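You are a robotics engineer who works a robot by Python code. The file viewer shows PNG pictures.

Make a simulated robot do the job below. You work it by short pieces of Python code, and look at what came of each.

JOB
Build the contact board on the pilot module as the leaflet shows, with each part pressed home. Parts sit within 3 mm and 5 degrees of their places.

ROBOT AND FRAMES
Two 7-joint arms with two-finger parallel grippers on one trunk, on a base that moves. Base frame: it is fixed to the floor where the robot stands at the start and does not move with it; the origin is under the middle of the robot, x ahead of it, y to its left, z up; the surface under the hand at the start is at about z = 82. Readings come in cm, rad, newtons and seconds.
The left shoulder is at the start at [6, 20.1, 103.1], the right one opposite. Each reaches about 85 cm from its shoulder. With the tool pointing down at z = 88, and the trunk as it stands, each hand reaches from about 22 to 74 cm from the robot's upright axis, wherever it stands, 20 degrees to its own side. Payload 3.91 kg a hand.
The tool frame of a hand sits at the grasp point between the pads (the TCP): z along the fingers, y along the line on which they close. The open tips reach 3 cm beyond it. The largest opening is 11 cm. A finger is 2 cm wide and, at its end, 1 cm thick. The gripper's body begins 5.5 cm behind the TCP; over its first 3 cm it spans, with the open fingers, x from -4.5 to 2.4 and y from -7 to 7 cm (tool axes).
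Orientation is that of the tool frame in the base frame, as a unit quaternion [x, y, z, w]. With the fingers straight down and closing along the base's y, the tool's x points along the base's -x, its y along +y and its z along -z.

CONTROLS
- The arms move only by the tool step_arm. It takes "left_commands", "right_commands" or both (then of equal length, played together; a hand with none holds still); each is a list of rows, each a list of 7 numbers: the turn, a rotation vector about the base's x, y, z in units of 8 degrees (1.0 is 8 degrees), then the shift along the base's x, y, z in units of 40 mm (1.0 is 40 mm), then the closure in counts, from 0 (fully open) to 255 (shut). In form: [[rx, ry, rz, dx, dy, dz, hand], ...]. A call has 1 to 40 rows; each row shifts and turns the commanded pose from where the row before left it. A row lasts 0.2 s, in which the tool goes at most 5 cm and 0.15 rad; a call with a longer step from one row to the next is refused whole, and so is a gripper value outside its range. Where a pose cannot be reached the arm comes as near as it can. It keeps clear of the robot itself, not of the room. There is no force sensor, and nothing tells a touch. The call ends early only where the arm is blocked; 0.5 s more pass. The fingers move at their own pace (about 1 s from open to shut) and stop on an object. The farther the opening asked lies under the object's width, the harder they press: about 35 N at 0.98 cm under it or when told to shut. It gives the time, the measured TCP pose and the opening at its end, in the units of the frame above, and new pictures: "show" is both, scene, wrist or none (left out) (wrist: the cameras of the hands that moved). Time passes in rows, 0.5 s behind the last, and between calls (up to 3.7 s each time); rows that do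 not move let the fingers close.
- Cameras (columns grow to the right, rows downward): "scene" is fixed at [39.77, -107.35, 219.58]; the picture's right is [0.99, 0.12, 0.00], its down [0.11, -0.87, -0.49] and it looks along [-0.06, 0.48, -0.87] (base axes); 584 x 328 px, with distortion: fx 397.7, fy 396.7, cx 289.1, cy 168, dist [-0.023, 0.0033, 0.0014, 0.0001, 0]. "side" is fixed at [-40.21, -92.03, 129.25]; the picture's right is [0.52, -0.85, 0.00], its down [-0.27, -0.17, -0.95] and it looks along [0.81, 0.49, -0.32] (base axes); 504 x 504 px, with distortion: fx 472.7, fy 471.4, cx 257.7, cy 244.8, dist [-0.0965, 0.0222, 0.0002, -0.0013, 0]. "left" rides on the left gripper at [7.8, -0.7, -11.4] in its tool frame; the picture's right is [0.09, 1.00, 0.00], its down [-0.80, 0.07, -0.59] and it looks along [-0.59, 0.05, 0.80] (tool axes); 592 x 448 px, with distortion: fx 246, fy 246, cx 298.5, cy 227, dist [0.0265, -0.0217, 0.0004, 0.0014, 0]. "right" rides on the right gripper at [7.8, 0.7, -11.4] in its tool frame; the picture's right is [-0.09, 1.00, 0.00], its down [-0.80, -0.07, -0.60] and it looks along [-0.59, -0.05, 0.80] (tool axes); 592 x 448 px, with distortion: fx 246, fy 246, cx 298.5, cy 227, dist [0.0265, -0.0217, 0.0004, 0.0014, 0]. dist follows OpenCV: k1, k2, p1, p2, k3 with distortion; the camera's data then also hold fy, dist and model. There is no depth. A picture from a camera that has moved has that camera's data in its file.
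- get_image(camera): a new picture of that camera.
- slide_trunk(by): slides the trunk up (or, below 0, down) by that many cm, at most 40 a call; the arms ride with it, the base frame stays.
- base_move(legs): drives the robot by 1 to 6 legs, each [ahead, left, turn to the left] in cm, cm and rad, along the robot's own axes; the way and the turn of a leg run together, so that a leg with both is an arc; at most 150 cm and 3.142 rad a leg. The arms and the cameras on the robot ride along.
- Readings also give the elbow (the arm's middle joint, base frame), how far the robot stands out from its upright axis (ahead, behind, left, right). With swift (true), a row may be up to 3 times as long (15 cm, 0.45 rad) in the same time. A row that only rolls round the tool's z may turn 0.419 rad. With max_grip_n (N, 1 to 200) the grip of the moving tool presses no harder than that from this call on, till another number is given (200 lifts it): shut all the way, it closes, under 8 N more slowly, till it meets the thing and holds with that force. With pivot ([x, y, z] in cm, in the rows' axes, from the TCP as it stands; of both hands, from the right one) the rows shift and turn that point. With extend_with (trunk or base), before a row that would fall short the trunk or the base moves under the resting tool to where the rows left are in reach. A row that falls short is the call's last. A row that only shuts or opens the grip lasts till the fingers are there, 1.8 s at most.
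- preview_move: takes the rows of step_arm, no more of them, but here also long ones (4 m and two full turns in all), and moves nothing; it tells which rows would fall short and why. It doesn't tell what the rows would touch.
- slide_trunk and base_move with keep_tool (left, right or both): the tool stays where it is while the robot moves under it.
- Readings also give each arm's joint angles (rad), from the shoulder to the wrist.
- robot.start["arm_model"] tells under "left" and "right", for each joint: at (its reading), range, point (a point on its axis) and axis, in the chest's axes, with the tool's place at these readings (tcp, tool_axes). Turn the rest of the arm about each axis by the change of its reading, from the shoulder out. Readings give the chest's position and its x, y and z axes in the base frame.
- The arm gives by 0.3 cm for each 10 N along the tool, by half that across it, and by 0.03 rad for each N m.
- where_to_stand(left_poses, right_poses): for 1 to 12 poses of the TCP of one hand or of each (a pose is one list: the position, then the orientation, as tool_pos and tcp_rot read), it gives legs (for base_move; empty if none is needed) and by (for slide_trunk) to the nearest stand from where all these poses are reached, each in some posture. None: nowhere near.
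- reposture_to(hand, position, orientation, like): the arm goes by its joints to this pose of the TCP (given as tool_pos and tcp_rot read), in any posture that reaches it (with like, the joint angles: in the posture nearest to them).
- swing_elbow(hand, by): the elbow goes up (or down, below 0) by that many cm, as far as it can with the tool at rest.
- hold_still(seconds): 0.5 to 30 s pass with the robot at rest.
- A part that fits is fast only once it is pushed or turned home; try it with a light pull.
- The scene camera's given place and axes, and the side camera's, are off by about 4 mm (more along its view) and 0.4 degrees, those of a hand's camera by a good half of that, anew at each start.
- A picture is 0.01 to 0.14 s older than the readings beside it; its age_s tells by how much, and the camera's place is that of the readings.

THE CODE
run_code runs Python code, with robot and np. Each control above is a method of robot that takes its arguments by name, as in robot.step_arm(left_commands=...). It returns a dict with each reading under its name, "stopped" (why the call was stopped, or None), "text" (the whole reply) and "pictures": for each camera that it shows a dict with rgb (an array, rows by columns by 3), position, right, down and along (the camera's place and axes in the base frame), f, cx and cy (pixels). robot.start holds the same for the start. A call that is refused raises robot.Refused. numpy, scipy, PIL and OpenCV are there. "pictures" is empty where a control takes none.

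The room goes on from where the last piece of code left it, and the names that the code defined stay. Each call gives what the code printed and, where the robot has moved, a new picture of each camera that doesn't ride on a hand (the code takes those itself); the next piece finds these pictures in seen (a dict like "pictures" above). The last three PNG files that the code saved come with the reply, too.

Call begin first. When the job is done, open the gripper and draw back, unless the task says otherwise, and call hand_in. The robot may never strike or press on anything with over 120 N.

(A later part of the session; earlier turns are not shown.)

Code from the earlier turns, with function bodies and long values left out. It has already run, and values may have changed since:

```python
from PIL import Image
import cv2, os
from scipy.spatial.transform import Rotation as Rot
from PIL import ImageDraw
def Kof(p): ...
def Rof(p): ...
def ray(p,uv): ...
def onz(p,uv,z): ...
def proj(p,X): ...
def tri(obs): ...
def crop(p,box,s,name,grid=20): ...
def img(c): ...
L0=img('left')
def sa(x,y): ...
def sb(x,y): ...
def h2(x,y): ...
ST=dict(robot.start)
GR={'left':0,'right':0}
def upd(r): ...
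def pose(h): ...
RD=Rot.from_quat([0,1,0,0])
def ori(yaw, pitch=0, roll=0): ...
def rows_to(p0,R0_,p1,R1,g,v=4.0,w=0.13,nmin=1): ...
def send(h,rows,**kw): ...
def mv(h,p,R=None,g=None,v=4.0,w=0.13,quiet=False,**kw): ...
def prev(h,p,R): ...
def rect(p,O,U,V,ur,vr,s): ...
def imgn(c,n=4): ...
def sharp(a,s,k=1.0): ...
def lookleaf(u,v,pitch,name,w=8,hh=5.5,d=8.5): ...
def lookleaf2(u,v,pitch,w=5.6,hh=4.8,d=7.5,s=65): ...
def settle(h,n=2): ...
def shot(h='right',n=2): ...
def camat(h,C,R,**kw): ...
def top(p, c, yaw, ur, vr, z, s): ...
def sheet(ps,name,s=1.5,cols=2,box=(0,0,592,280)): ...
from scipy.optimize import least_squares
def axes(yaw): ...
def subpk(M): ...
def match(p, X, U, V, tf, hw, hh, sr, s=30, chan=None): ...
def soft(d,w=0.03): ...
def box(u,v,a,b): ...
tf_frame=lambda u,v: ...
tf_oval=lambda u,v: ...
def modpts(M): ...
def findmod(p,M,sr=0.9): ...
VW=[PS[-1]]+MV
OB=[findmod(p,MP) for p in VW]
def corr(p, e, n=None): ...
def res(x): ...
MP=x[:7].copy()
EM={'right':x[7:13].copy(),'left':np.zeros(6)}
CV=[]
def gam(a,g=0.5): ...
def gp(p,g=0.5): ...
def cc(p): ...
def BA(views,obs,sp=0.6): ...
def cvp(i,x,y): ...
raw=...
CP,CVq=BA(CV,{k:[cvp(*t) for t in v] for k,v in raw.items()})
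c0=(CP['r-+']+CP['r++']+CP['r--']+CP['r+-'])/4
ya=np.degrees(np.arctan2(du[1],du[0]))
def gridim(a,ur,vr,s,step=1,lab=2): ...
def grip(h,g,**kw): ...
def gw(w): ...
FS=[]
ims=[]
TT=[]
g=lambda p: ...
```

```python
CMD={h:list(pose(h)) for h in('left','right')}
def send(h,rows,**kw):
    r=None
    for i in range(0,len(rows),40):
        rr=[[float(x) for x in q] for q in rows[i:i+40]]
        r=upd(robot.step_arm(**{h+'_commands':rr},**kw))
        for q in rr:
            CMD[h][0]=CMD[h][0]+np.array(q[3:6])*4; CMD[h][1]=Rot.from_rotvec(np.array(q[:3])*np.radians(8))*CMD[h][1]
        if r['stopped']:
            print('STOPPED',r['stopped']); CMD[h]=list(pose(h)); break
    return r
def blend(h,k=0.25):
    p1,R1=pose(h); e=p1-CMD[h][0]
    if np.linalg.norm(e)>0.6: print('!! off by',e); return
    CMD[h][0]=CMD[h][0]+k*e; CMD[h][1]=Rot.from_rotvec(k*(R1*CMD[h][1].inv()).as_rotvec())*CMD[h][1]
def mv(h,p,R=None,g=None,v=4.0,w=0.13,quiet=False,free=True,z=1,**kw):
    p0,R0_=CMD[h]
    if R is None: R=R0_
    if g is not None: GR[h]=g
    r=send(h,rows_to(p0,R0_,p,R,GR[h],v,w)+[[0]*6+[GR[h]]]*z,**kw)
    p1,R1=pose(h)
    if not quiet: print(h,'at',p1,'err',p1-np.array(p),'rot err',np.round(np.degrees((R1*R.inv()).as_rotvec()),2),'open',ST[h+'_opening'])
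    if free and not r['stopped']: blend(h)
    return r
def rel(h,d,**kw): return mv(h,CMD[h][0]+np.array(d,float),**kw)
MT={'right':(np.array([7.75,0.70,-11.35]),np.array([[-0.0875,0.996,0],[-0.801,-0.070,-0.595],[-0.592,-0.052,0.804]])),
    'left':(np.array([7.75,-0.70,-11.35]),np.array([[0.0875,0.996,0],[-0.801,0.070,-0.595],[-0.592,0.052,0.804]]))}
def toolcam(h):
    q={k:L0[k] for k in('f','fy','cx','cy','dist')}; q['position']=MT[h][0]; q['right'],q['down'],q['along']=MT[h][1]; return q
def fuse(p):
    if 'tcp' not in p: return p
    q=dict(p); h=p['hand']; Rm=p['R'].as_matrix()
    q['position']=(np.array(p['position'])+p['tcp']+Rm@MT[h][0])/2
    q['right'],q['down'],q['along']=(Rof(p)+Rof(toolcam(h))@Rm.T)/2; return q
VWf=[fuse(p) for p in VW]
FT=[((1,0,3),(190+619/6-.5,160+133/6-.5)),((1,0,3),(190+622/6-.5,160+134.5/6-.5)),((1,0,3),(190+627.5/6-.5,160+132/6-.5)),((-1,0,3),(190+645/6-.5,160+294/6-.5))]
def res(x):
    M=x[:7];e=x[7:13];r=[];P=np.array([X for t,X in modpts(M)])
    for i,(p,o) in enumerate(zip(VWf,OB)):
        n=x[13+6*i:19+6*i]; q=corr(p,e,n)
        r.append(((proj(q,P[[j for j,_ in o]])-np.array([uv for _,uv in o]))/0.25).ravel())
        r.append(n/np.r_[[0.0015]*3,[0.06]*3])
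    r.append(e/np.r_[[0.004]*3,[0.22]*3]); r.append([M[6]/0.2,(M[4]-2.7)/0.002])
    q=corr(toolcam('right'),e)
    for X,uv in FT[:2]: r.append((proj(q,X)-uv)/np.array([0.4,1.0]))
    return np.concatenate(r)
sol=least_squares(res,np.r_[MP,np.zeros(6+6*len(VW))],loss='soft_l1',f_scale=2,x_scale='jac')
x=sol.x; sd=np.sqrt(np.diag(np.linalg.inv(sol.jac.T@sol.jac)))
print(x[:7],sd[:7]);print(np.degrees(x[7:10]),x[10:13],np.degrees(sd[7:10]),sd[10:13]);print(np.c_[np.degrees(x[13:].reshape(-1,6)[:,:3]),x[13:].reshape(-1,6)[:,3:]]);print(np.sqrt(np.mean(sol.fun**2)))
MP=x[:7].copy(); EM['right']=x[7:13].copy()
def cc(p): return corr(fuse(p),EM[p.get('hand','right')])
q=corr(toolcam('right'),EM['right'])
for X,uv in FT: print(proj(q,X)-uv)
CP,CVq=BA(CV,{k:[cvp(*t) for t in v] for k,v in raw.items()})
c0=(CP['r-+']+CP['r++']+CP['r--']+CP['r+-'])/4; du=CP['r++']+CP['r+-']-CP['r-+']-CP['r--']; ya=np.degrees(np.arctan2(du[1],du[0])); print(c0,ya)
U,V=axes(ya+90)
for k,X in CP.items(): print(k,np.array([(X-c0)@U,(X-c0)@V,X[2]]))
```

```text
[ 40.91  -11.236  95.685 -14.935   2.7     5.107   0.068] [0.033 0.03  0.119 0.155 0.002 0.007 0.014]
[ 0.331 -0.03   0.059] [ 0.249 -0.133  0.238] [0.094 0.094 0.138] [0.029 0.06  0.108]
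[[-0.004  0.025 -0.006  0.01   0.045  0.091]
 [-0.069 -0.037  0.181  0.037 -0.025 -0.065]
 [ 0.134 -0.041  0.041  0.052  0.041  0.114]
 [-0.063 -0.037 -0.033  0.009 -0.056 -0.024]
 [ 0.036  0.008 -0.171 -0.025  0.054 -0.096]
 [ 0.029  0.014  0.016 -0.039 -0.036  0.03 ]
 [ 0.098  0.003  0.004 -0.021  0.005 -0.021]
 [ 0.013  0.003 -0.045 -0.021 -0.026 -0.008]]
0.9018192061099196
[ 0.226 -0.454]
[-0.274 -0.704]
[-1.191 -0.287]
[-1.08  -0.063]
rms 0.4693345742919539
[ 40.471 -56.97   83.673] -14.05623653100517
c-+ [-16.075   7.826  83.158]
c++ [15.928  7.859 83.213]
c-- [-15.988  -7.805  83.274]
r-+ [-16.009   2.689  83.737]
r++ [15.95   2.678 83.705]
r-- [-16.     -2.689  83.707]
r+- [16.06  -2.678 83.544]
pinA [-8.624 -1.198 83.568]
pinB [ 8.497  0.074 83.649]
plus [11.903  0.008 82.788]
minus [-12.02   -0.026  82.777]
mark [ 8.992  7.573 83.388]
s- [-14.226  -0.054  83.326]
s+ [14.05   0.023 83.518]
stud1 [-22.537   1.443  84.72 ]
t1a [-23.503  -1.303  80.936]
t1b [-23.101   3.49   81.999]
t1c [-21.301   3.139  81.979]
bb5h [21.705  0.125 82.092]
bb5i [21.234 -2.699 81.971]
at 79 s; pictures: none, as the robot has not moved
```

```python
from scipy.ndimage import map_coordinates
def gmask(p):
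    m=np.zeros((448,592),'u1')
    if 'hand' not in p: return np.zeros(p['rgb'].shape[:2],'u1')
    q=corr(toolcam(p['hand']),EM[p['hand']]); o=p['open']/2
    for sy in(-1,1):
        for z0,z1,t in((0,3.0,1.1),(-5.5,0.4,1.65)):
            P=[(x,sy*(o+y),z) for x in(-1.02,1.02) for y in(0,t) for z in(z0,z1)]
            cv2.fillConvexPoly(m,cv2.convexHull(np.round(proj(q,P)).astype('i4')),1)
    P=[(x,y,z) for x in(-4.5,2.4) for y in(-7.3,-3,0,3,7.3) for z in(-5.4,-7.5)]
    cv2.fillConvexPoly(m,cv2.convexHull(np.round(proj(q,P)).astype('i4')),1)
    m[300:]=1
    return cv2.dilate(m,np.ones((5,5),'u1'))
def prism(poly,z0,z1,pol,hole=False,both=True,step=0.35,trim=0.12,skip=()):
    # pol=+1: the free side (outside, or inside of a hole) is brighter
    out=[];poly=np.array(poly,float);c=poly.mean(0)
    for i in range(len(poly)):
        if i in skip: continue
        a,b=poly[i],poly[(i+1)%len(poly)];L=np.linalg.norm(b-a);t=(b-a)/L;n=np.array([t[1],-t[0]])
        if (n@((a+b)/2-c)<0)!=hole: n=-n
        for s in np.linspace(trim,L-trim,max(1,int(L/step))) if L>2*trim+.1 else [L/2]:
            x=a+t*s; out.append([x[0],x[1],z1,t[0],t[1],0,n[0],n[1],0,pol,z0 if both else np.nan])
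    return out
def rc(u,v,a,b): return [(u-a,v-b),(u+a,v-b),(u+a,v+b),(u-a,v+b)]
def Tm(x): return Rot.from_euler('z',x[3],degrees=True)*Rot.from_euler('xy',x[4:6],degrees=True)
def Tap(x,P): return Tm(x).apply(P)+x[:3]
def edgeobs(q,E,x,sr,thr=3.0,mask=None):
    R=Tm(x); P=E[:,:3].copy(); cm=R.inv().apply(q['position']-x[:3])
    vis=((cm-P)*E[:,6:9]).sum(1)>0
    P[vis,2]=E[vis,10]; ok=~np.isnan(P[:,2]); P=P[ok];E=E[ok]
    fr=((Tap(x,P)-q['position'])@Rof(q).T); ok=fr[:,2]>0.55*np.linalg.norm(fr,axis=1); P=P[ok];E=E[ok]
    if len(P)==0: return P,np.zeros((0,2)),np.zeros((0,2))
    a=proj(q,Tap(x,P));t=proj(q,Tap(x,P+.05*E[:,3:6]))-a;nn=proj(q,Tap(x,P+.05*E[:,6:9]))-a
    t/=np.linalg.norm(t,axis=1,keepdims=True);n=np.c_[t[:,1],-t[:,0]];n*=np.sign((n*nn).sum(1))[:,None]
    H,W=q['rgb'].shape[:2]
    ok=(a[:,0]>sr+3)&(a[:,0]<W-sr-4)&(a[:,1]>sr+3)&(a[:,1]<H-sr-4)
    m=gmask(q) if mask is None else mask; ai=np.clip(np.round(a).astype(int),0,[W-1,H-1]); ok&=m[ai[:,1],ai[:,0]]==0
    P,E,a,t,n=P[ok],E[ok],a[ok],t[ok],n[ok]
    if len(P)==0: return P,a,n
    ss=np.arange(-sr-1,sr+1.01,0.25); I=q['rgb'].astype('f4'); pr=0
    for k in(-1,0,1):
        xy=a[:,None]+n[:,None]*ss[None,:,None]+k*t[:,None]
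        pr=pr+np.stack([map_coordinates(I[...,c],[xy[...,1],xy[...,0]],order=3,mode='nearest') for c in range(3)],-1)/3
    G=(pr[:,6:]-pr[:,:-6])/1.5; s2=ss[3:-3]
    g=np.where(E[:,9:10]==0,np.sqrt((G**2).mean(2)),G.mean(2)*E[:,9:10])
    k=(g*(1-0.3*(s2/sr)**2)).argmax(1); ii=np.arange(len(k))
    for _ in range(3):
        k=np.clip(k,1,len(s2)-2); k=k+(g[ii,k+1]>g[ii,k]).astype(int)-(g[ii,k-1]>g[ii,k]).astype(int)
    ok=(k>0)&(k<len(s2)-1); k=np.clip(k,1,len(s2)-2); ok&=g[ii,k]>thr
    d=.5*(g[ii,k-1]-g[ii,k+1])/np.minimum(g[ii,k-1]-2*g[ii,k]+g[ii,k+1],-1e-6)
    s=s2[k]+np.clip(d,-1,1)*.25
    return P[ok],(a+n*s[:,None])[ok],n[ok]
def efit(qs,E,x0,sig,srs=(5,3,2),thr=3.0,verbose=True,masks=None,bias=False):
    E=np.array(E,float); x0=np.array(x0,float); x=np.r_[x0,0]; sig=np.r_[sig,0.5 if bias else 1e-4]
    for sr in srs:
        O=[edgeobs(q,E,x,sr,thr,None if masks is None else masks[i]) for i,q in enumerate(qs)]
        def f(y): return np.concatenate([(((proj(q,Tap(y,P))-a)*n).sum(1)+y[6])/0.5 for q,(P,a,n) in zip(qs,O) if len(P)]+[(y-np.r_[x0,0])/sig])
        def g(y):
            r=f(y); r[:-7]=np.sign(r[:-7])*np.sqrt(np.log1p(r[:-7]**2)); return r
        s=least_squares(g,x,x_scale=np.r_[.1,.1,.1,.5,.5,.5,.3]); x=s.x
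    r=f(x)[:-7]*.5
    if verbose: print('fit',x,'n',len(r),'med px %.2f'%np.median(abs(r)),'in %.2f'%np.mean(abs(r)<.7))
    efit.O=O; efit.med=np.median(abs(r)); efit.n=len(r); efit.inl=np.mean(abs(r)<.7)
    return x[:6]
def overlay(q,items,box,s,name=None,g=0.6,pts=None):
    x0,y0,x1,y1=box; a=cv2.resize(gam(q['rgb'],g)[y0:y1,x0:x1],None,fx=s,fy=s,interpolation=cv2.INTER_CUBIC)
    for E,x,col in items:
        E=np.array(E,float);P=E[:,:3].copy()
        if E.shape[1]>3:
            cm=Tm(x).inv().apply(q['position']-x[:3]); vis=((cm-P)*E[:,6:9]).sum(1)>0; P[vis,2]=np.where(np.isnan(E[vis,10]),P[vis,2],E[vis,10])
        W=Tap(x,P); fr=(W-q['position'])@Rof(q).T; W=W[fr[:,2]>0.5*np.linalg.norm(fr,axis=1)]
        if len(W):
          for uv in proj(q,W): cv2.circle(a,(int((uv[0]-x0+.5)*s),int((uv[1]-y0+.5)*s)),1,col,-1)
    if name: Image.fromarray(a).save(name)
    return a
# carrier model: x=u (to the + end), y=v (to the 6-busbar side), z=0 at its floor
CW=[]
for i in range(12):
    for sv in(-1,1): CW+=prism(rc((i-5.5)*2.7,sv*5.1,.85,1.2),-.3,0,1,hole=True,both=False)
CO=prism(rc(0,0,16,7.82),-1,0.45,1,both=False,step=0.6,skip=(1,3))
CM=prism(rc(-12,0,.62,.15),0,0.02,-1,step=.25)+prism(rc(11.92,0,.7,.15),0,.02,-1,skip=(0,2))+prism(rc(11.92,0,.15,.7),0,.02,-1,skip=(1,3))
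xc=np.r_[c0[:2],82.9,ya,0,0]
for p in CV: efit([cc(p)],CW,xc,[.5,.5,.5,2,.3,.3],bias=True)
mv('right',[33,-42,90],ori(-14))
mv('right',np.r_[c0[:2],90],ori(ya))
CT=[shot()]
mv('right',np.r_[c0[:2],86.8],v=2); CT.append(shot())
for dz in (-.4,-.3,-.3,-.3):
    rel('right',[0,0,dz],free=False); CT.append(shot())
rel('right',[0,0,4])
for p in CT:
    print(p['tcp'],p['position']); xx=efit([cc(p)],CW,xc,[.5,.5,.5,2,.3,.3],bias=True)
overlay(cc(CT[-1]),[(CW+CO+CM,xx,(255,0,0))],(100,0,500,280),3.5,'a.png');
```

```text
fit [ 40.471 -57.021  82.768 -13.913  -0.068   0.038   0.339] n 145 med px 0.14 in 0.97
fit [ 40.399 -57.019  82.865 -14.043   0.014   0.263   0.162] n 127 med px 0.13 in 0.95
fit [ 40.372 -56.879  82.773 -14.056   0.212   0.14    0.454] n 174 med px 0.07 in 0.97
fit [ 40.468 -56.95   82.791 -13.991   0.13    0.009   0.386] n 155 med px 0.11 in 0.85
fit [ 40.499 -56.862  82.784 -14.046   0.134   0.061   0.413] n 168 med px 0.13 in 0.90
right at [ 32.93 -42.06  89.76] err [-0.07 -0.06 -0.24] rot err [-0.44  0.17  0.11] open 0.0
right at [ 40.19 -56.88  90.05] err [-0.281  0.09   0.05 ] rot err [-0.2   0.26  0.16] open 0.0
right at [ 40.39 -57.05  86.63] err [-0.081 -0.08  -0.17 ] rot err [-0.15  0.19  0.12] open 0.0
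right at [ 40.65 -57.01  86.38] err [ 0.199 -0.02   0.023] rot err [-0.11  0.14  0.09] open 0.0
right at [ 40.47 -57.01  86.06] err [ 0.019 -0.02   0.003] rot err [-0.11  0.14  0.09] open 0.0
right at [ 40.62 -57.07  85.84] err [ 0.169 -0.08   0.083] rot err [-0.23  0.16  0.09] open 0.0
right at [ 40.64 -57.07  85.83] err [ 0.189 -0.08   0.373] rot err [-0.35  0.06  0.09] open 0.0
right at [ 40.38 -57.07  89.29] err [-0.071 -0.08  -0.167] rot err [-0.11  0.14  0.09] open 0.0
[ 40.19 -56.91  90.01] [ 32.95 -54.28 101.44]
fit [ 40.405 -56.996  82.788 -14.08   -0.157  -0.144   0.643] n 111 med px 0.15 in 0.95
[ 40.41 -57.04  86.62] [ 33.09 -54.41  98.03]
fit [ 40.448 -56.983  82.749 -14.02   -0.083  -0.038   0.886] n 83 med px 0.18 in 0.94
[ 40.64 -57.    86.38] [ 33.22 -54.49  97.69]
fit [ 40.551 -57.047  82.764 -14.027  -0.046   0.038   0.924] n 82 med px 0.20 in 0.90
[ 40.47 -57.    86.06] [ 33.09 -54.38  97.4 ]
fit [ 40.43  -56.881  82.772 -14.048  -0.176   0.021   0.888] n 80 med px 0.17 in 0.94
[ 40.64 -57.07  85.84] [ 33.22 -54.44  97.22]
fit [ 40.579 -56.984  82.724 -14.086  -0.161   0.031   0.886] n 81 med px 0.17 in 0.95
[ 40.64 -57.07  85.83] [ 33.2  -54.36  97.17]
fit [ 40.582 -56.973  82.706 -14.026  -0.176   0.008   0.962] n 80 med px 0.16 in 0.95
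at 88 s; pictures: scene, side, a.png
```

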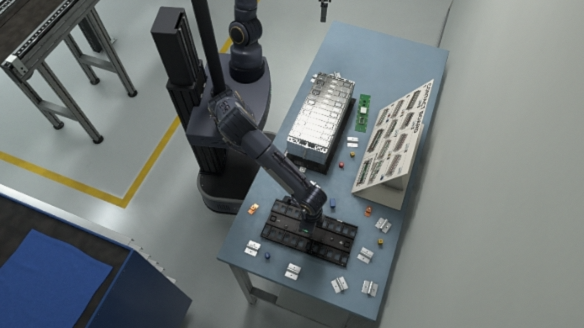

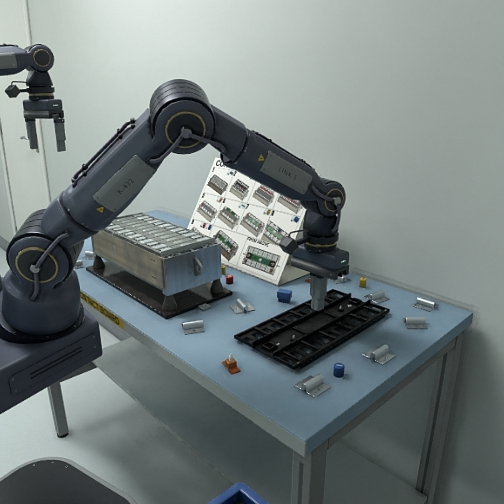

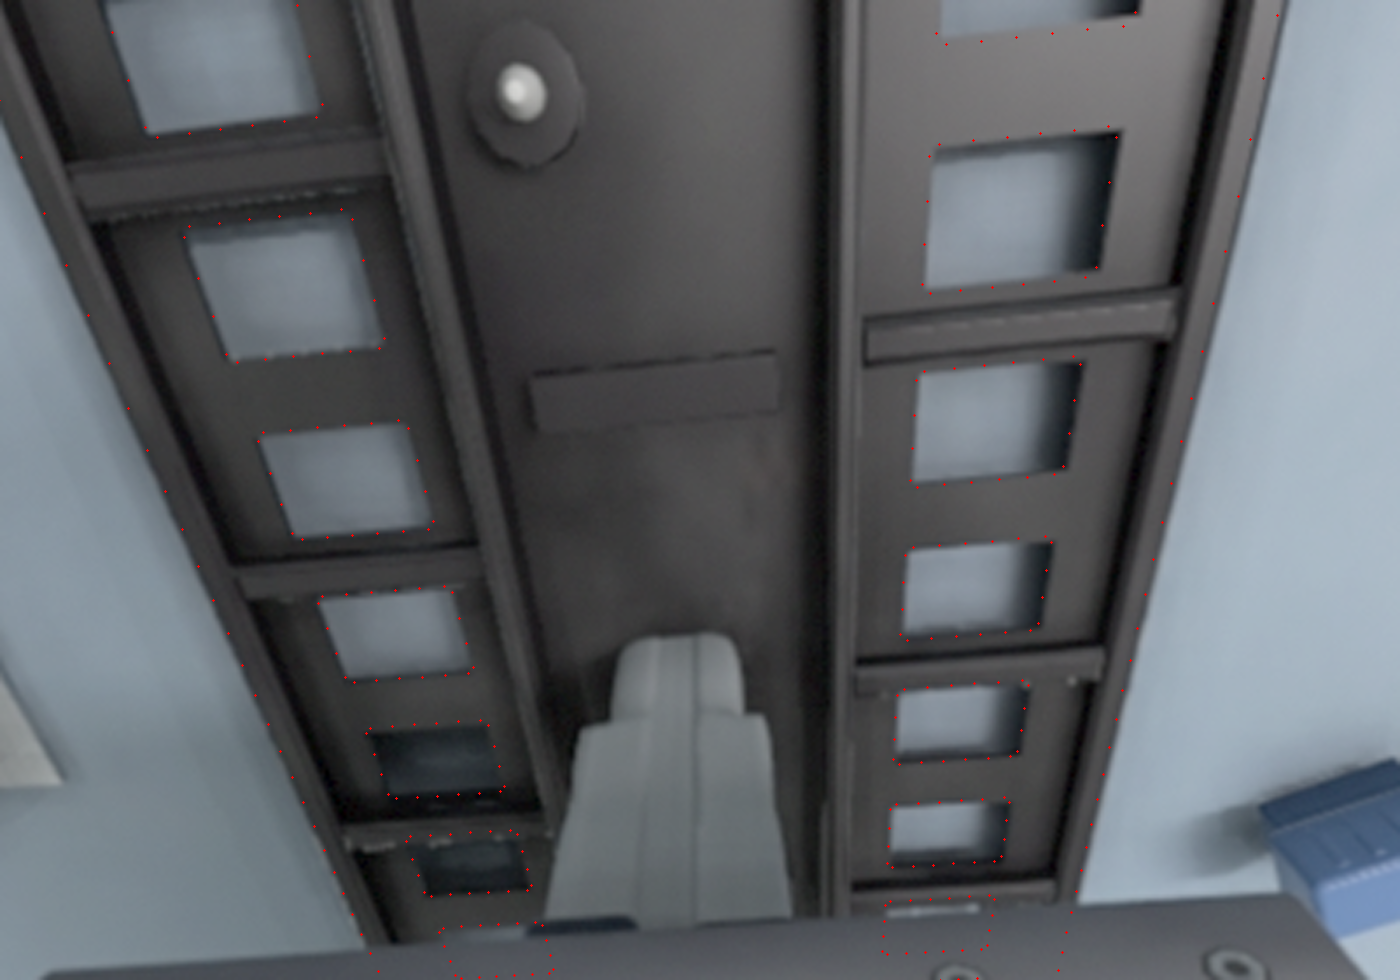

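```python
EM['right'][3:6]+=Rof(toolcam('right'))@np.array([0,0,-0.08])
MP[2]+=0.08
CW=[]
for i in range(12):
    for sv in(-1,1): CW+=prism(rc((i-5.5)*2.7,sv*5.1,.89,1.24),-.3,0,1,hole=True,both=False)
def tcpof(q):
    t=corr(toolcam(q['hand']),EM[q['hand']]); Rm=Rof(q).T@Rof(t)
    return q['position']-Rm@t['position'],Rot.from_matrix(Rm)
def yawof(R):
    m=(R*RD.inv()).as_euler('ZYX',degrees=True); return m
xc=np.r_[40.47,-56.97,82.82,-14.04,0,0]
tg=Tap(xc,[-1.35,0,0])
mv('right',np.r_[tg[:2],88.0],ori(xc[3]),g=gw(7.4),z=4)
for it in range(2):
    p=shot(); q=cc(p); xx=efit([q],CW,xc,[.5,.5,.3,2,.2,.2],bias=True); t,R=tcpof(q)
    loc=Tm(xx).inv().apply(t-xx[:3]); print('tcp in carrier',loc,yawof(Tm(xx).inv()*R))
    e=Tm(xx).apply([-1.35-loc[0],-loc[1],0]); e[2]=0
    if it==0: rel('right',e+[0,0,-.8],free=False)
overlay(q,[(CW+CO+CM,xx,(255,0,0))],(100,0,500,280),3,'a.png');
```

```text
right at [ 39.16 -56.61  88.11] err [-0.     0.032  0.11 ] rot err [-0.01 -0.11  0.03] open 7.43
fit [ 40.507 -56.9    82.88  -14.055  -0.096   0.17    0.753] n 86 med px 0.15 in 0.97
tcp in carrier [-1.456 -0.015  5.149] [ 0.123 -0.286  0.049]
right at [ 39.1  -56.76  87.26] err [-0.167 -0.114  0.032] rot err [0.   0.03 0.02] open 7.43
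fit [ 40.458 -56.939  82.921 -14.076  -0.078   0.161   0.831] n 76 med px 0.11 in 0.95
tcp in carrier [-1.308 -0.084  4.315] [ 0.101 -0.285  0.04 ]
at 91 s; pictures: scene, side, a.png
```

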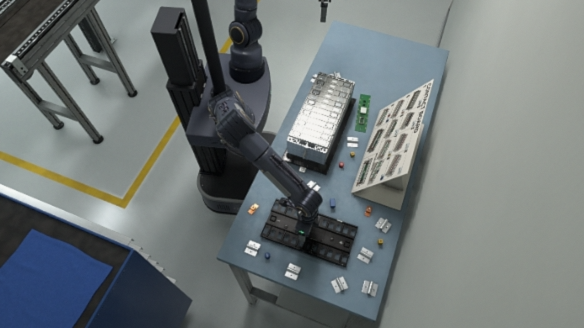

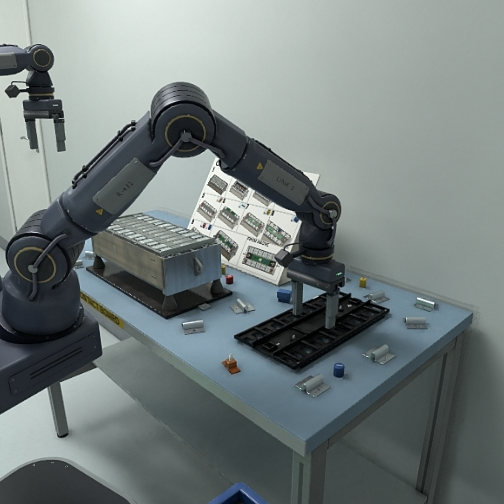

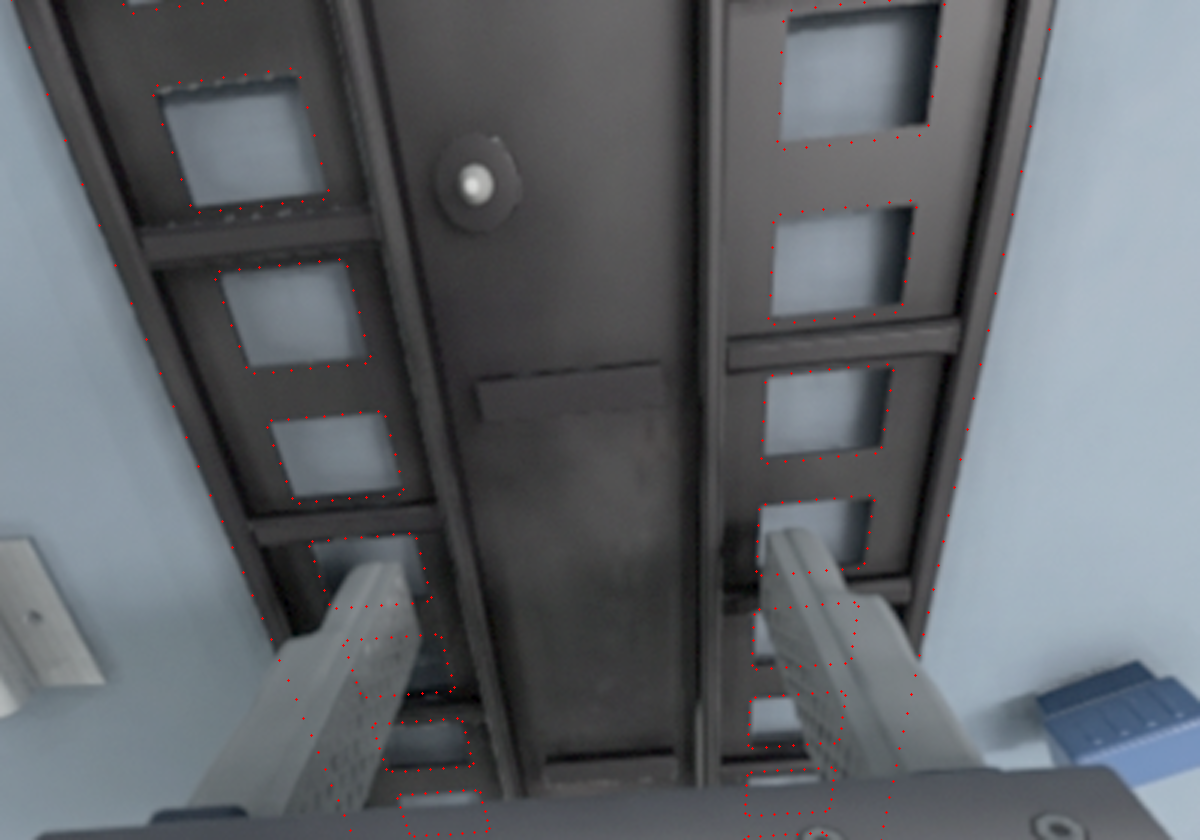

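```python
rel('right',Tm(xx).apply([-0.04,0.08,0])+[0,0,-1.15],v=0.6,free=False)
p=shot(); q=cc(p); xx=efit([q],CW,xc,[.5,.5,.3,2,.2,.2],bias=True); t,R=tcpof(q)
print('tcp in carrier',Tm(xx).inv().apply(t-xx[:3]),yawof(Tm(xx).inv()*R))
print(grip('right',255))
def inhand(p,E,x0,sig=(.5,.5,.5,3,2,2),**kw):
    q=cc(p); t,R=tcpof(q); xx=efit([q],E,x0,sig,**kw)
    print('  tcp in part',Tm(xx).inv().apply(t-xx[:3]),yawof(Tm(xx).inv()*R)); 
    return xx,(R.inv().apply(xx[:3]-t),R.inv()*Tm(xx))
def held(p,H):
    t,R=tcpof(cc(p)); m=(R*H[1]); e=m.as_euler('ZYX',degrees=True)
    return np.r_[t+R.apply(H[0]),e[0],e[2],e[1]]
p=shot(); xx,HC=inhand(p,CW,xx,bias=True)
rel('right',[0,0,3],v=1,free=False)
p=shot(); xx,HC=inhand(p,CW,held(p,HC),bias=True)
overlay(cc(p),[(CW+CO+CM,xx,(255,0,0))],(100,0,500,280),3,'a.png');
```

```text
right at [ 39.22 -56.64  86.34] err [-0.028 -0.082  0.262] rot err [-0.01 -0.09  0.02] open 7.42
fit [ 40.498 -57.001  82.997 -13.922  -0.154   0.167   0.623] n 62 med px 0.16 in 0.95
tcp in carrier [-1.327  0.016  3.336] [ 0.162 -0.229  0.206]
5.65
fit [ 40.57  -56.966  82.821 -13.989  -0.065   0.675   0.805] n 58 med px 0.08 in 0.95
  tcp in part [-1.409 -0.018  3.247] [ 0.07  -0.783  0.485]
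right at [ 39.34 -56.56  89.03] err [ 0.092 -0.002 -0.048] rot err [ 0.1  -0.1   0.02] open 5.65
fit [ 40.58  -56.992  85.756 -14.03   -0.286   0.375   0.885] n 57 med px 0.13 in 0.98
  tcp in part [-1.393 -0.007  3.244] [ 0.058 -0.495  0.375]
at 96 s; pictures: scene, side, a.png
```

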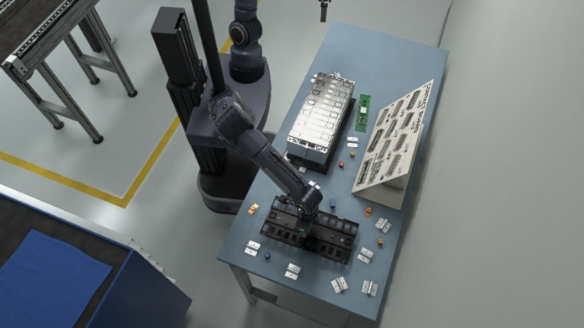

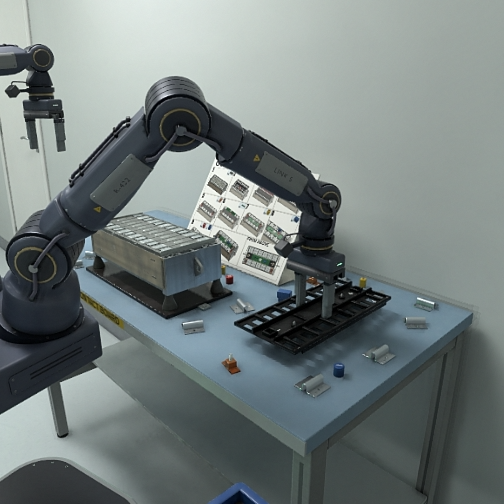

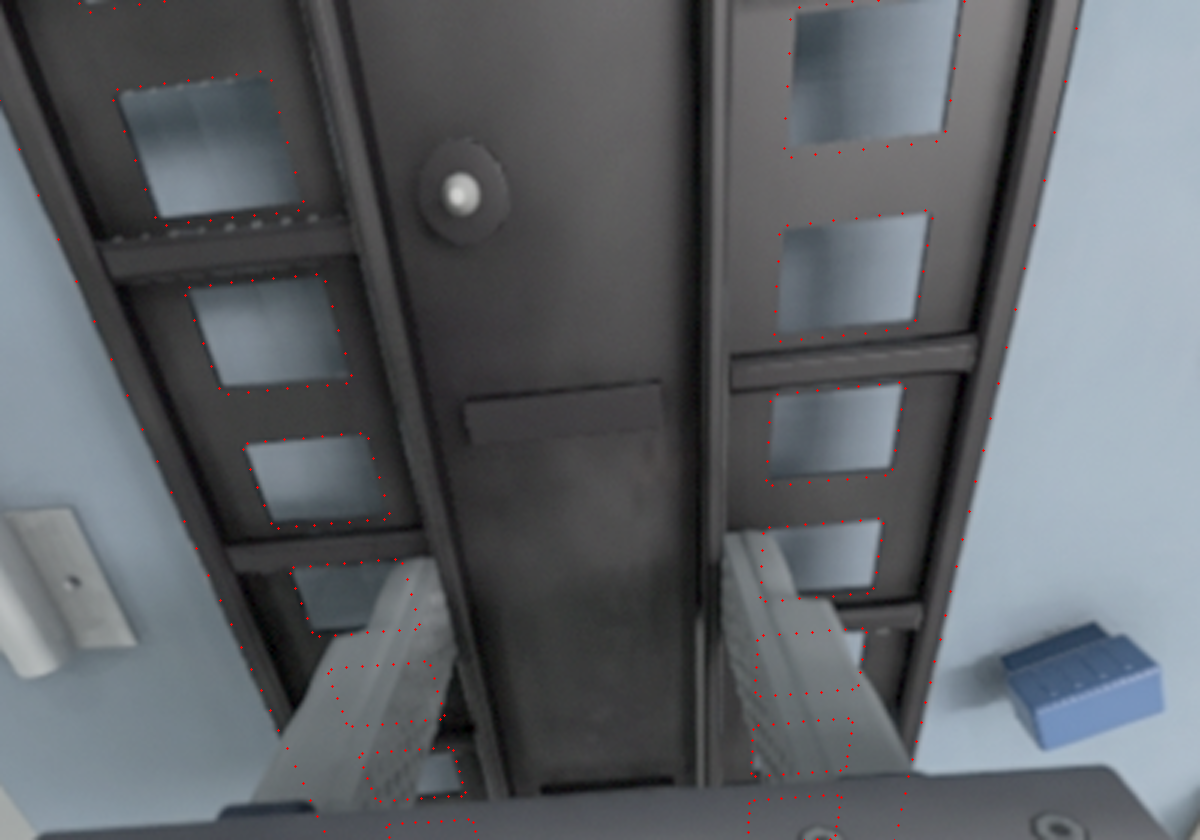

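```python
pH=p
def mkCW(a,b,t,v=5.1):
    E=[]
    for i in range(12):
        for sv in(-1,1): E+=prism(rc((i-5.5)*2.7,sv*v,a,b),-t,0,1,hole=True,both=True,trim=.2)
    return E
def shapefit(mk,par,views,x0s,sig,sr=2,steps=None,thr=3):
    # joint fit of shape parameters and one pose per view
    par=np.array(par,float); n=len(par); xs=[np.array(x,float) for x in x0s]; sig=np.array(sig,float)
    for it in range(3):
        E0=np.array(mk(*par),float); dE=[]
        for k in range(n):
            d=par.copy(); d[k]+=1e-3; dE.append(np.nan_to_num((np.array(mk(*d),float)-E0)/1e-3))
        O=[]
        for q,x in zip(views,xs):
            P,a,nn=edgeobs(q,E0,x,sr,thr)
            idx=np.array([np.argmin(np.abs(E0[:,:2]-w[:2]).sum(1)+np.minimum(abs(E0[:,2]-w[2]),np.nan_to_num(abs(E0[:,10]-w[2]),nan=9))) for w in P]); low=abs(P[:,2]-E0[idx,2])>1e-9
            O.append((P,a,nn,[np.c_[D[idx,:2],np.where(low,D[idx,10],D[idx,2])] for D in dE]))
        def f(y):
            r=[];pr=[]
            for i,(q,(P,a,nn,D)) in enumerate(zip(views,O)):
                x=y[n+6*i:n+6*i+6]; PP=P+sum(D[k]*y[k] for k in range(n))
                e=((proj(q,Tap(x,PP))-a)*nn).sum(1)/.4; r.append(np.sign(e)*np.sqrt(np.log1p(e*e))); pr.append((x-x0s[i])/sig)
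            return np.concatenate(r+pr+[y[:n]/.3])
        s=least_squares(f,np.r_[np.zeros(n),np.concatenate(xs)]); par=par+s.x[:n]; xs=list(s.x[n:].reshape(-1,6))
    print('par',par,'rms',np.sqrt(np.mean(s.fun**2))); return par,xs
vs=[cc(p) for p in CV+CT[:2]+[pH]]; x0s=[xc+[0,0,0,0,0,0]]*7+[xx]
par,xs=shapefit(mkCW,[.81,1.16,.1,5.1],vs,x0s,[.15,.15,.15,.3,.2,.2]); print(np.array(xs))
CW=mkCW(*par)
xx,HC=inhand(pH,CW+CO,xx)
rel('right',[0,0,17],v=3,free=False)
mv('right',[38,-40,107],ori(-60),v=2.5,w=.08,free=False)
```

```text
par [0.816 1.214 0.206 5.115] rms 0.625677191177146
[[ 40.487 -57.026  82.902 -13.907  -0.19    0.011]
 [ 40.415 -57.019  82.894 -14.084  -0.11   -0.016]
 [ 40.358 -56.942  82.863 -14.083   0.156   0.197]
 [ 40.451 -57.012  82.863 -14.      0.053   0.052]
 [ 40.486 -56.923  82.862 -14.045   0.063   0.109]
 [ 40.397 -56.977  82.957 -14.007  -0.213   0.152]
 [ 40.443 -56.962  82.93  -13.926  -0.076   0.214]
 [ 40.543 -56.978  85.823 -14.041  -0.505   0.137]]
fit [ 40.542 -56.974  85.839 -14.058  -0.555   0.068   0.   ] n 163 med px 0.15 in 0.99
  tcp in part [-1.334 -0.031  3.168] [ 0.087 -0.189  0.644]
right at [ 39.15 -56.59 105.97] err [-0.098 -0.032 -0.108] rot err [0.12 0.01 0.02] open 5.65
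right at [ 38.01 -40.11 106.82] err [ 0.01 -0.11 -0.18] rot err [ 0.04 -0.16  0.25] open 5.65
at 100 s; pictures: scene, side
```

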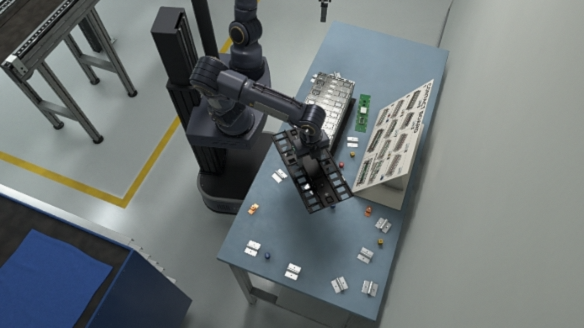

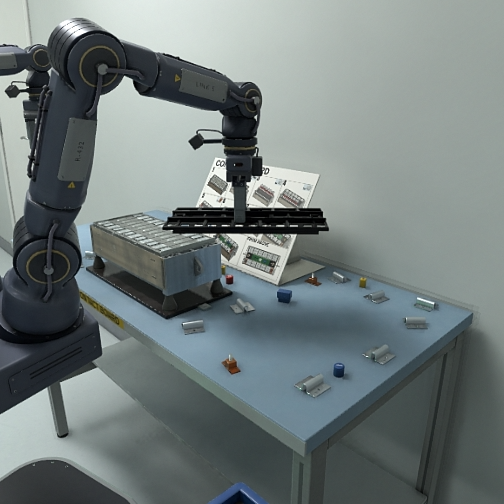

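```python
def tool_for(x,H):
    R=Tm(x)*H[1].inv(); return x[:3]-R.apply(H[0]),R
XM=np.r_[MP[0],MP[1],96.1,MP[3]-90,0,0]
mv('right',[40,-25,107],ori(-104.9),v=2.5,w=.08,free=False)
xt=XM.copy(); xt[:3]=Tap(XM,[0,8,4.5])
mv('right',*tool_for(xt,HC),v=2,free=False)
p=shot(); xx,HC=inhand(p,CW+CO,held(p,HC))
# module model (same frame as the carrier, z=0 at cell top)
ME=[]
for i in range(12):
    u=(i-5.5)*2.7
    ME+=prism(rc(u,5.107*(1 if i%2==0 else -1),.95,1.5),0,.07,1,both=True)
    th=np.linspace(0,2*np.pi,14)[:-1]; ME+=prism(np.c_[u+.58*np.cos(th),1.28*np.sin(th)],0,0.001,-1,step=1,trim=.3)
xm0=np.r_[MP[:3],MP[3]-90,0,0]
for v in VW[1:]: efit([cc(v)],ME,xm0,[.3,.3,.3,1,.3,.3],bias=False)
overlay(cc(p),[(CW+CO,xx,(255,0,0)),(ME,xm0,(0,255,0))],(0,0,592,280),2.5,'a.png');
pA=p
```

```text
right at [ 40.31 -24.9  106.76] err [ 0.31  0.1  -0.24] rot err [-0.02 -0.16 -0.05] open 5.65
right at [ 48.98 -12.06 103.57] err [ 0.027 -0.059 -0.198] rot err [-0.04  0.13 -0.11] open 5.65
fit [  48.645  -13.136  100.604 -105.061   -0.123    0.013   -0.   ] n 161 med px 0.14 in 0.99
  tcp in part [-1.341 -0.022  3.176] [ 0.139 -0.241  0.658]
fit [  40.925  -11.223   95.878 -104.973   -0.173    0.003   -0.   ] n 294 med px 0.16 in 0.98
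fit [  40.905  -11.33    95.795 -104.898    0.067   -0.147   -0.   ] n 398 med px 0.23 in 0.94
fit [  40.88   -11.157   95.857 -104.911    0.183   -0.044    0.   ] n 461 med px 0.19 in 0.98
fit [  40.916  -11.282   95.842 -104.892    0.075   -0.034   -0.   ] n 259 med px 0.19 in 1.00
fit [  40.934  -11.213   95.768 -105.013   -0.013   -0.005    0.   ] n 353 med px 0.26 in 0.99
fit [  40.976  -11.289   95.864 -104.966    0.006    0.076    0.   ] n 303 med px 0.24 in 0.96
fit [  40.925  -11.189   95.75  -104.91     0.061   -0.053   -0.   ] n 271 med px 0.17 in 1.00
at 106 s; pictures: scene, side, a.png
```

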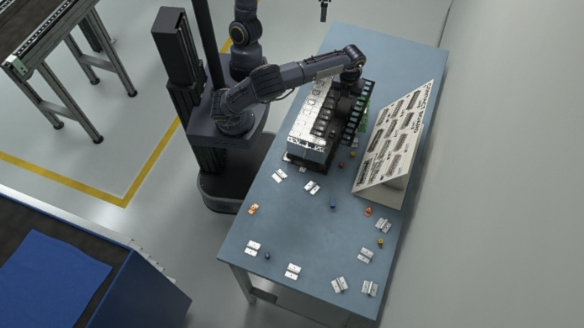

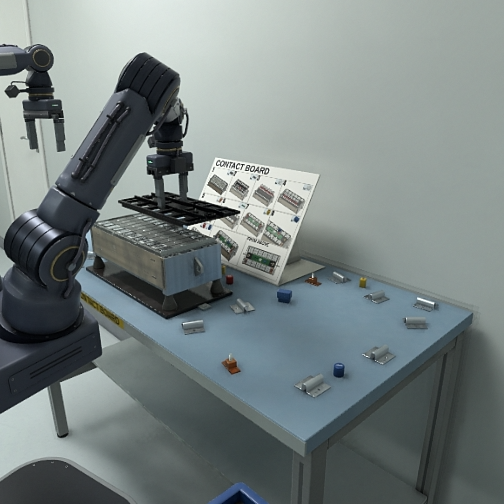

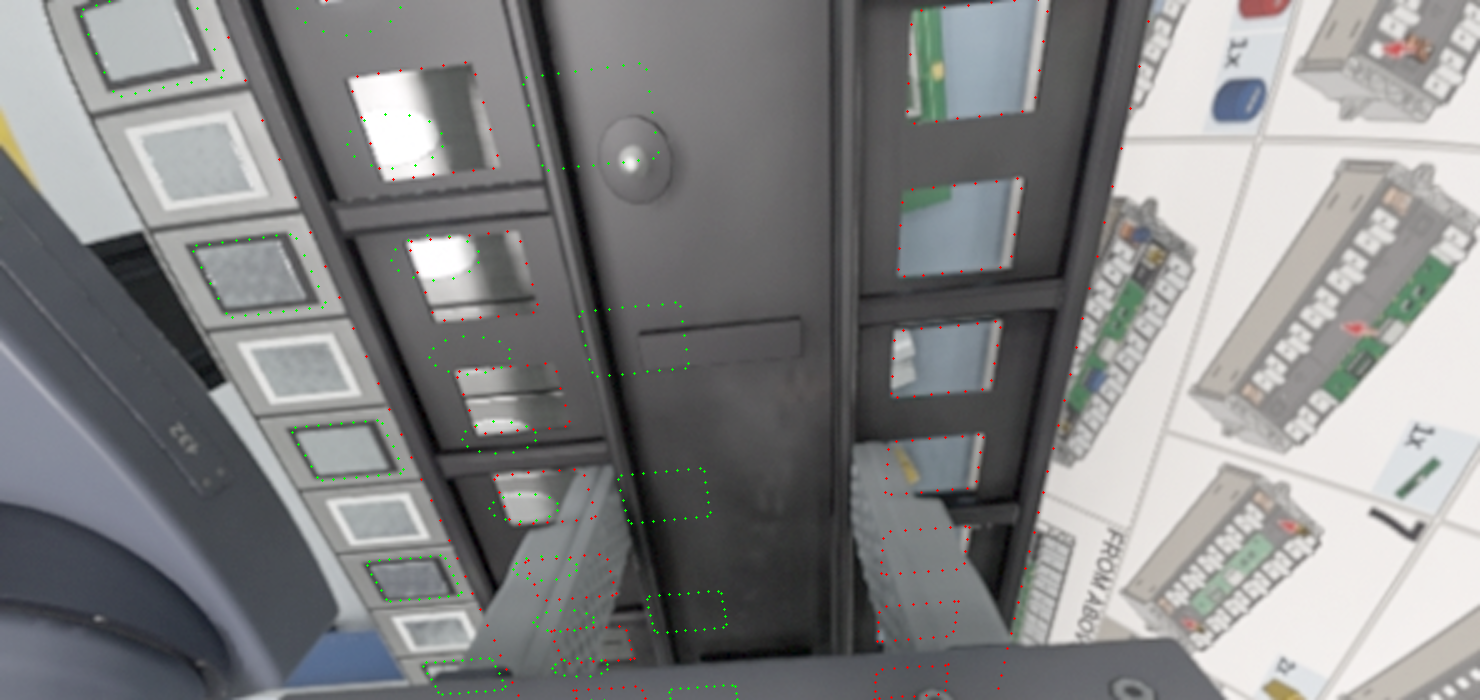

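```python
def polymask(q,x,poly,z,m,val,sub=8):
    P=[];poly=np.array(poly,float)
    for i in range(len(poly)):
        for s in np.arange(sub)/sub: P.append(np.r_[poly[i]*(1-s)+poly[(i+1)%len(poly)]*s,z])
    W=Tap(x,np.array(P)); fr=(W-q['position'])@Rof(q).T; ok=fr[:,2]>0.45*np.linalg.norm(fr,axis=1)
    if ok.sum()>2: cv2.fillPoly(m,[np.round(proj(q,W[ok])).astype('i4')],val)
def carmask(q,x):
    m=np.zeros((448,592),'u1')
    for u in np.arange(-15,16,2):
        for z in(.45,-.85): polymask(q,x,rc(u,0,1.01,7.85),z,m,1)
    for i in range(12):
        for sv in(-1,1): polymask(q,x,rc((i-5.5)*2.7,sv*5.11,.72,1.1),-.1,m,0,2)
    return cv2.dilate(m,np.ones((5,5),'u1'))|gmask(q)
def mkME(a,b,ai,bi,zt):
    E=[]
    for i in range(12):
        u=(i-5.5)*2.7; s=(1 if i%2==0 else -1)
        E+=prism(rc(u,5.107*s,a,b),0,.07,1,trim=.2)+prism(rc(u,-5.107*s,a,b),0,.07,-1,trim=.2)
        E+=prism(rc(u,5.107*s,ai,bi),0.07,zt,-1,trim=.2)
    return E
vs=[cc(v) for v in VW[1:]]; xm0=np.r_[40.92,-11.24,95.82,-104.94,0,0]
par,xs=shapefit(mkME,[.97,1.5,.75,1.25,.2],vs,[xm0]*7,[.1,.1,.1,.2,.15,.15]); print(np.mean(xs,0))
ME2=mkME(*par)+[e for e in ME if e[9]==-1]
xm0=np.mean(xs,0); xm0[4:]=0
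def relcar(p,sr=(5,3,2)):
    q=cc(p); xx=held(p,HC); m=carmask(q,xx)
    xm=efit([q],ME2,xm0,[.2,.2,.15,.3,.2,.2],masks=[m],srs=sr)
    d=Tm(xm).inv().apply(xx[:3]-xm[:3]); a=(Tm(xm).inv()*Tm(xx)).as_euler('ZYX',degrees=True); print('carrier in module',d,a)
    return xx,xm,d,a
xx,xm,d,a=relcar(pA)
xt=XM.copy(); xt[:3]=Tap(XM,[0,4.5,2.8])
mv('right',*tool_for(xt,HC),v=1.5,free=False)
p=shot(); xx,xm,d,a=relcar(p)
xt[:3]=Tap(XM,[0,0,2.8])
mv('right',*tool_for(xt,HC),v=1.5,free=False)
p2=shot(); xx2,xm2,d,a=relcar(p2)
Image.fromarray(np.vstack([overlay(cc(p),[(ME2,xm,(0,255,0))],(0,0,592,280),2.5),overlay(cc(p2),[(ME2,xm2,(0,255,0))],(0,0,592,280),2.5)])).save('a.png')
```

```text
par [0.938 1.481 0.761 1.22  0.067] rms 0.5830092852437508
[  40.923  -11.244   95.838 -104.944    0.03    -0.043]
fit [  40.882  -11.118   95.923 -104.942   -0.155    0.001    0.   ] n 278 med px 0.13 in 0.97
carrier in module [-0.052  8.007  4.703] [-0.119  0.012  0.032]
right at [ 45.68 -11.   102.03] err [ 0.097  0.094 -0.046] rot err [-0.05  0.23  0.  ] open 5.65
fit [  40.83   -11.227   95.804 -104.974   -0.039   -0.03    -0.   ] n 107 med px 0.17 in 1.00
carrier in module [-0.129  4.65   2.974] [-0.099 -0.025 -0.086]
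right at [ 41.25  -9.92 101.97] err [ 0.015  0.015 -0.106] rot err [ 0.02  0.13 -0.16] open 5.65
fit [  40.88   -11.254   95.867 -105.034   -0.094    0.149   -0.   ] n 76 med px 0.13 in 0.97
carrier in module [-0.101 -0.001  2.966] [-0.063 -0.224 -0.054]
at 109 s; pictures: scene, side, a.png
```

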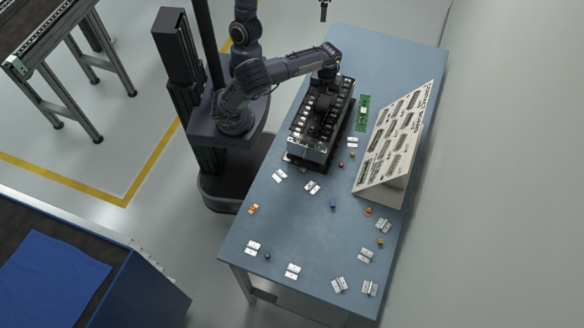

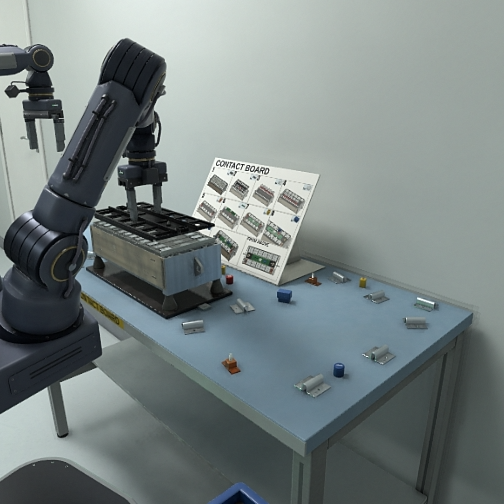

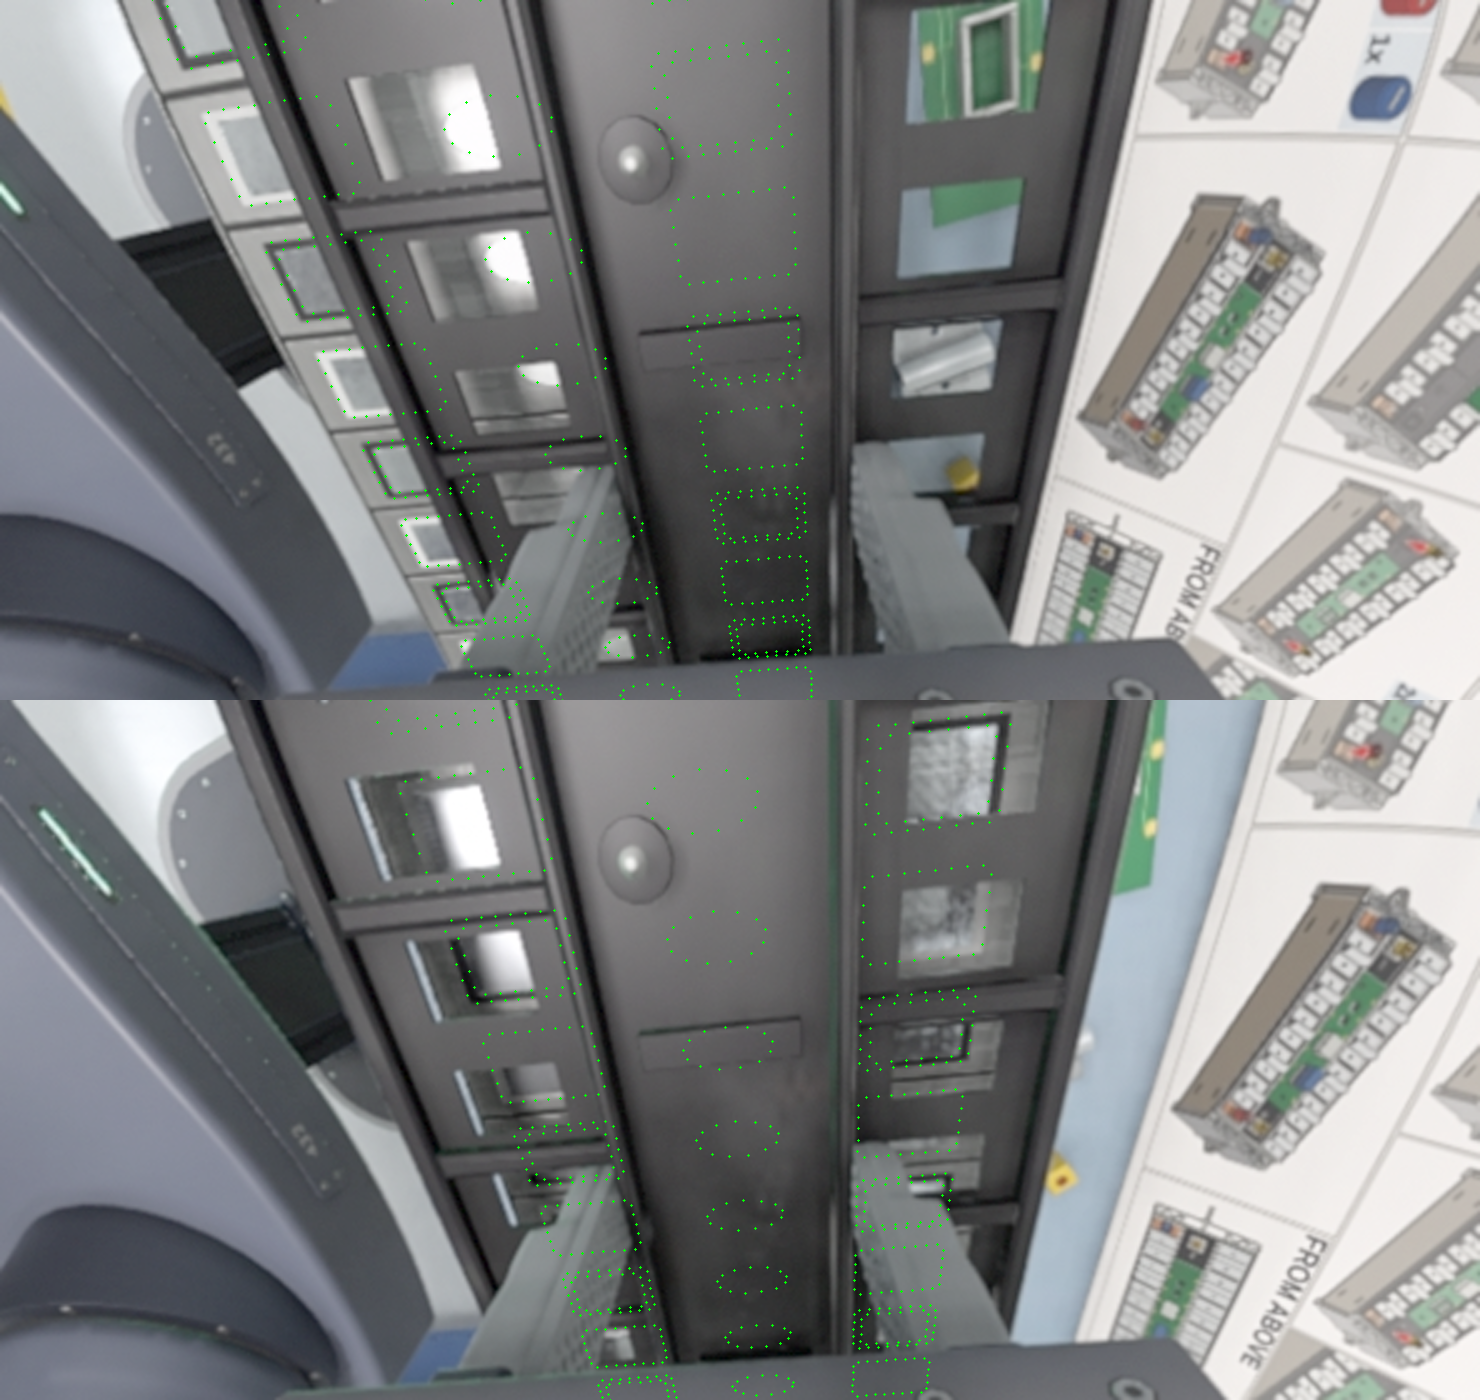

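```python
def corrmove(h,xm,d,a,dz,k=1.0):
    e=Tm(xm).apply([-d[0]*k,-d[1]*k,0]); e[2]=dz
    mv(h,CMD[h][0]+e,Rot.from_euler('z',-a[0]*k,degrees=True)*CMD[h][1],v=0.5,free=False)
xm=xm2
for dz in(-1.2,-.5,-.4,-.3):
    corrmove('right',xm,d,a,dz,0.8)
    p=shot(); xx,xm,d,a=relcar(p,(3,2)); print('   cmd z',CMD['right'][0][2])
overlay(cc(p),[(ME2,xm,(0,255,0))],(0,0,592,280),2.5,'a.png');
crop(img('side'),(80,170,240,290),7,'b.png')
```

```text
right at [ 41.24  -9.85 100.82] err [ 0.025  0.163 -0.056] rot err [ 0.02  0.13 -0.21] open 5.65
fit [  40.912  -11.195   95.932 -104.916   -0.01     0.106    0.   ] n 74 med px 0.13 in 0.99
carrier in module [ 0.042 -0.04   1.776] [-0.131 -0.146 -0.138]
   cmd z 100.87613054545507
right at [ 41.41  -9.94 100.29] err [ 0.156  0.049 -0.086] rot err [ 0.04  0.3  -0.15] open 5.65
fit [  40.975  -11.235   95.898 -104.898   -0.046    0.005    0.   ] n 42 med px 0.12 in 0.95
carrier in module [-0.003  0.009  1.252] [-0.106 -0.095 -0.139]
   cmd z 100.37613054545507
right at [41.23 -9.92 99.98] err [-0.017  0.07   0.004] rot err [-0.14  0.15 -0.31] open 5.65
fit [  40.971  -11.278   95.824 -104.949    0.038    0.025   -0.   ] n 27 med px 0.10 in 1.00
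carrier in module [-0.024 -0.005  0.95 ] [-0.068 -0.211 -0.152]
   cmd z 99.97613054545506
right at [41.25 -9.97 99.82] err [0.004 0.039 0.144] rot err [-0.23  0.08 -0.36] open 5.65
fit [  40.95   -11.274   95.949 -104.998    0.       0.029    0.   ] n 20 med px 0.08 in 1.00
carrier in module [0.001 0.004 0.813] [ 0.025 -0.29  -0.043]
   cmd z 99.67613054545507
at 114 s; pictures: scene, side, a.png, b.png
```

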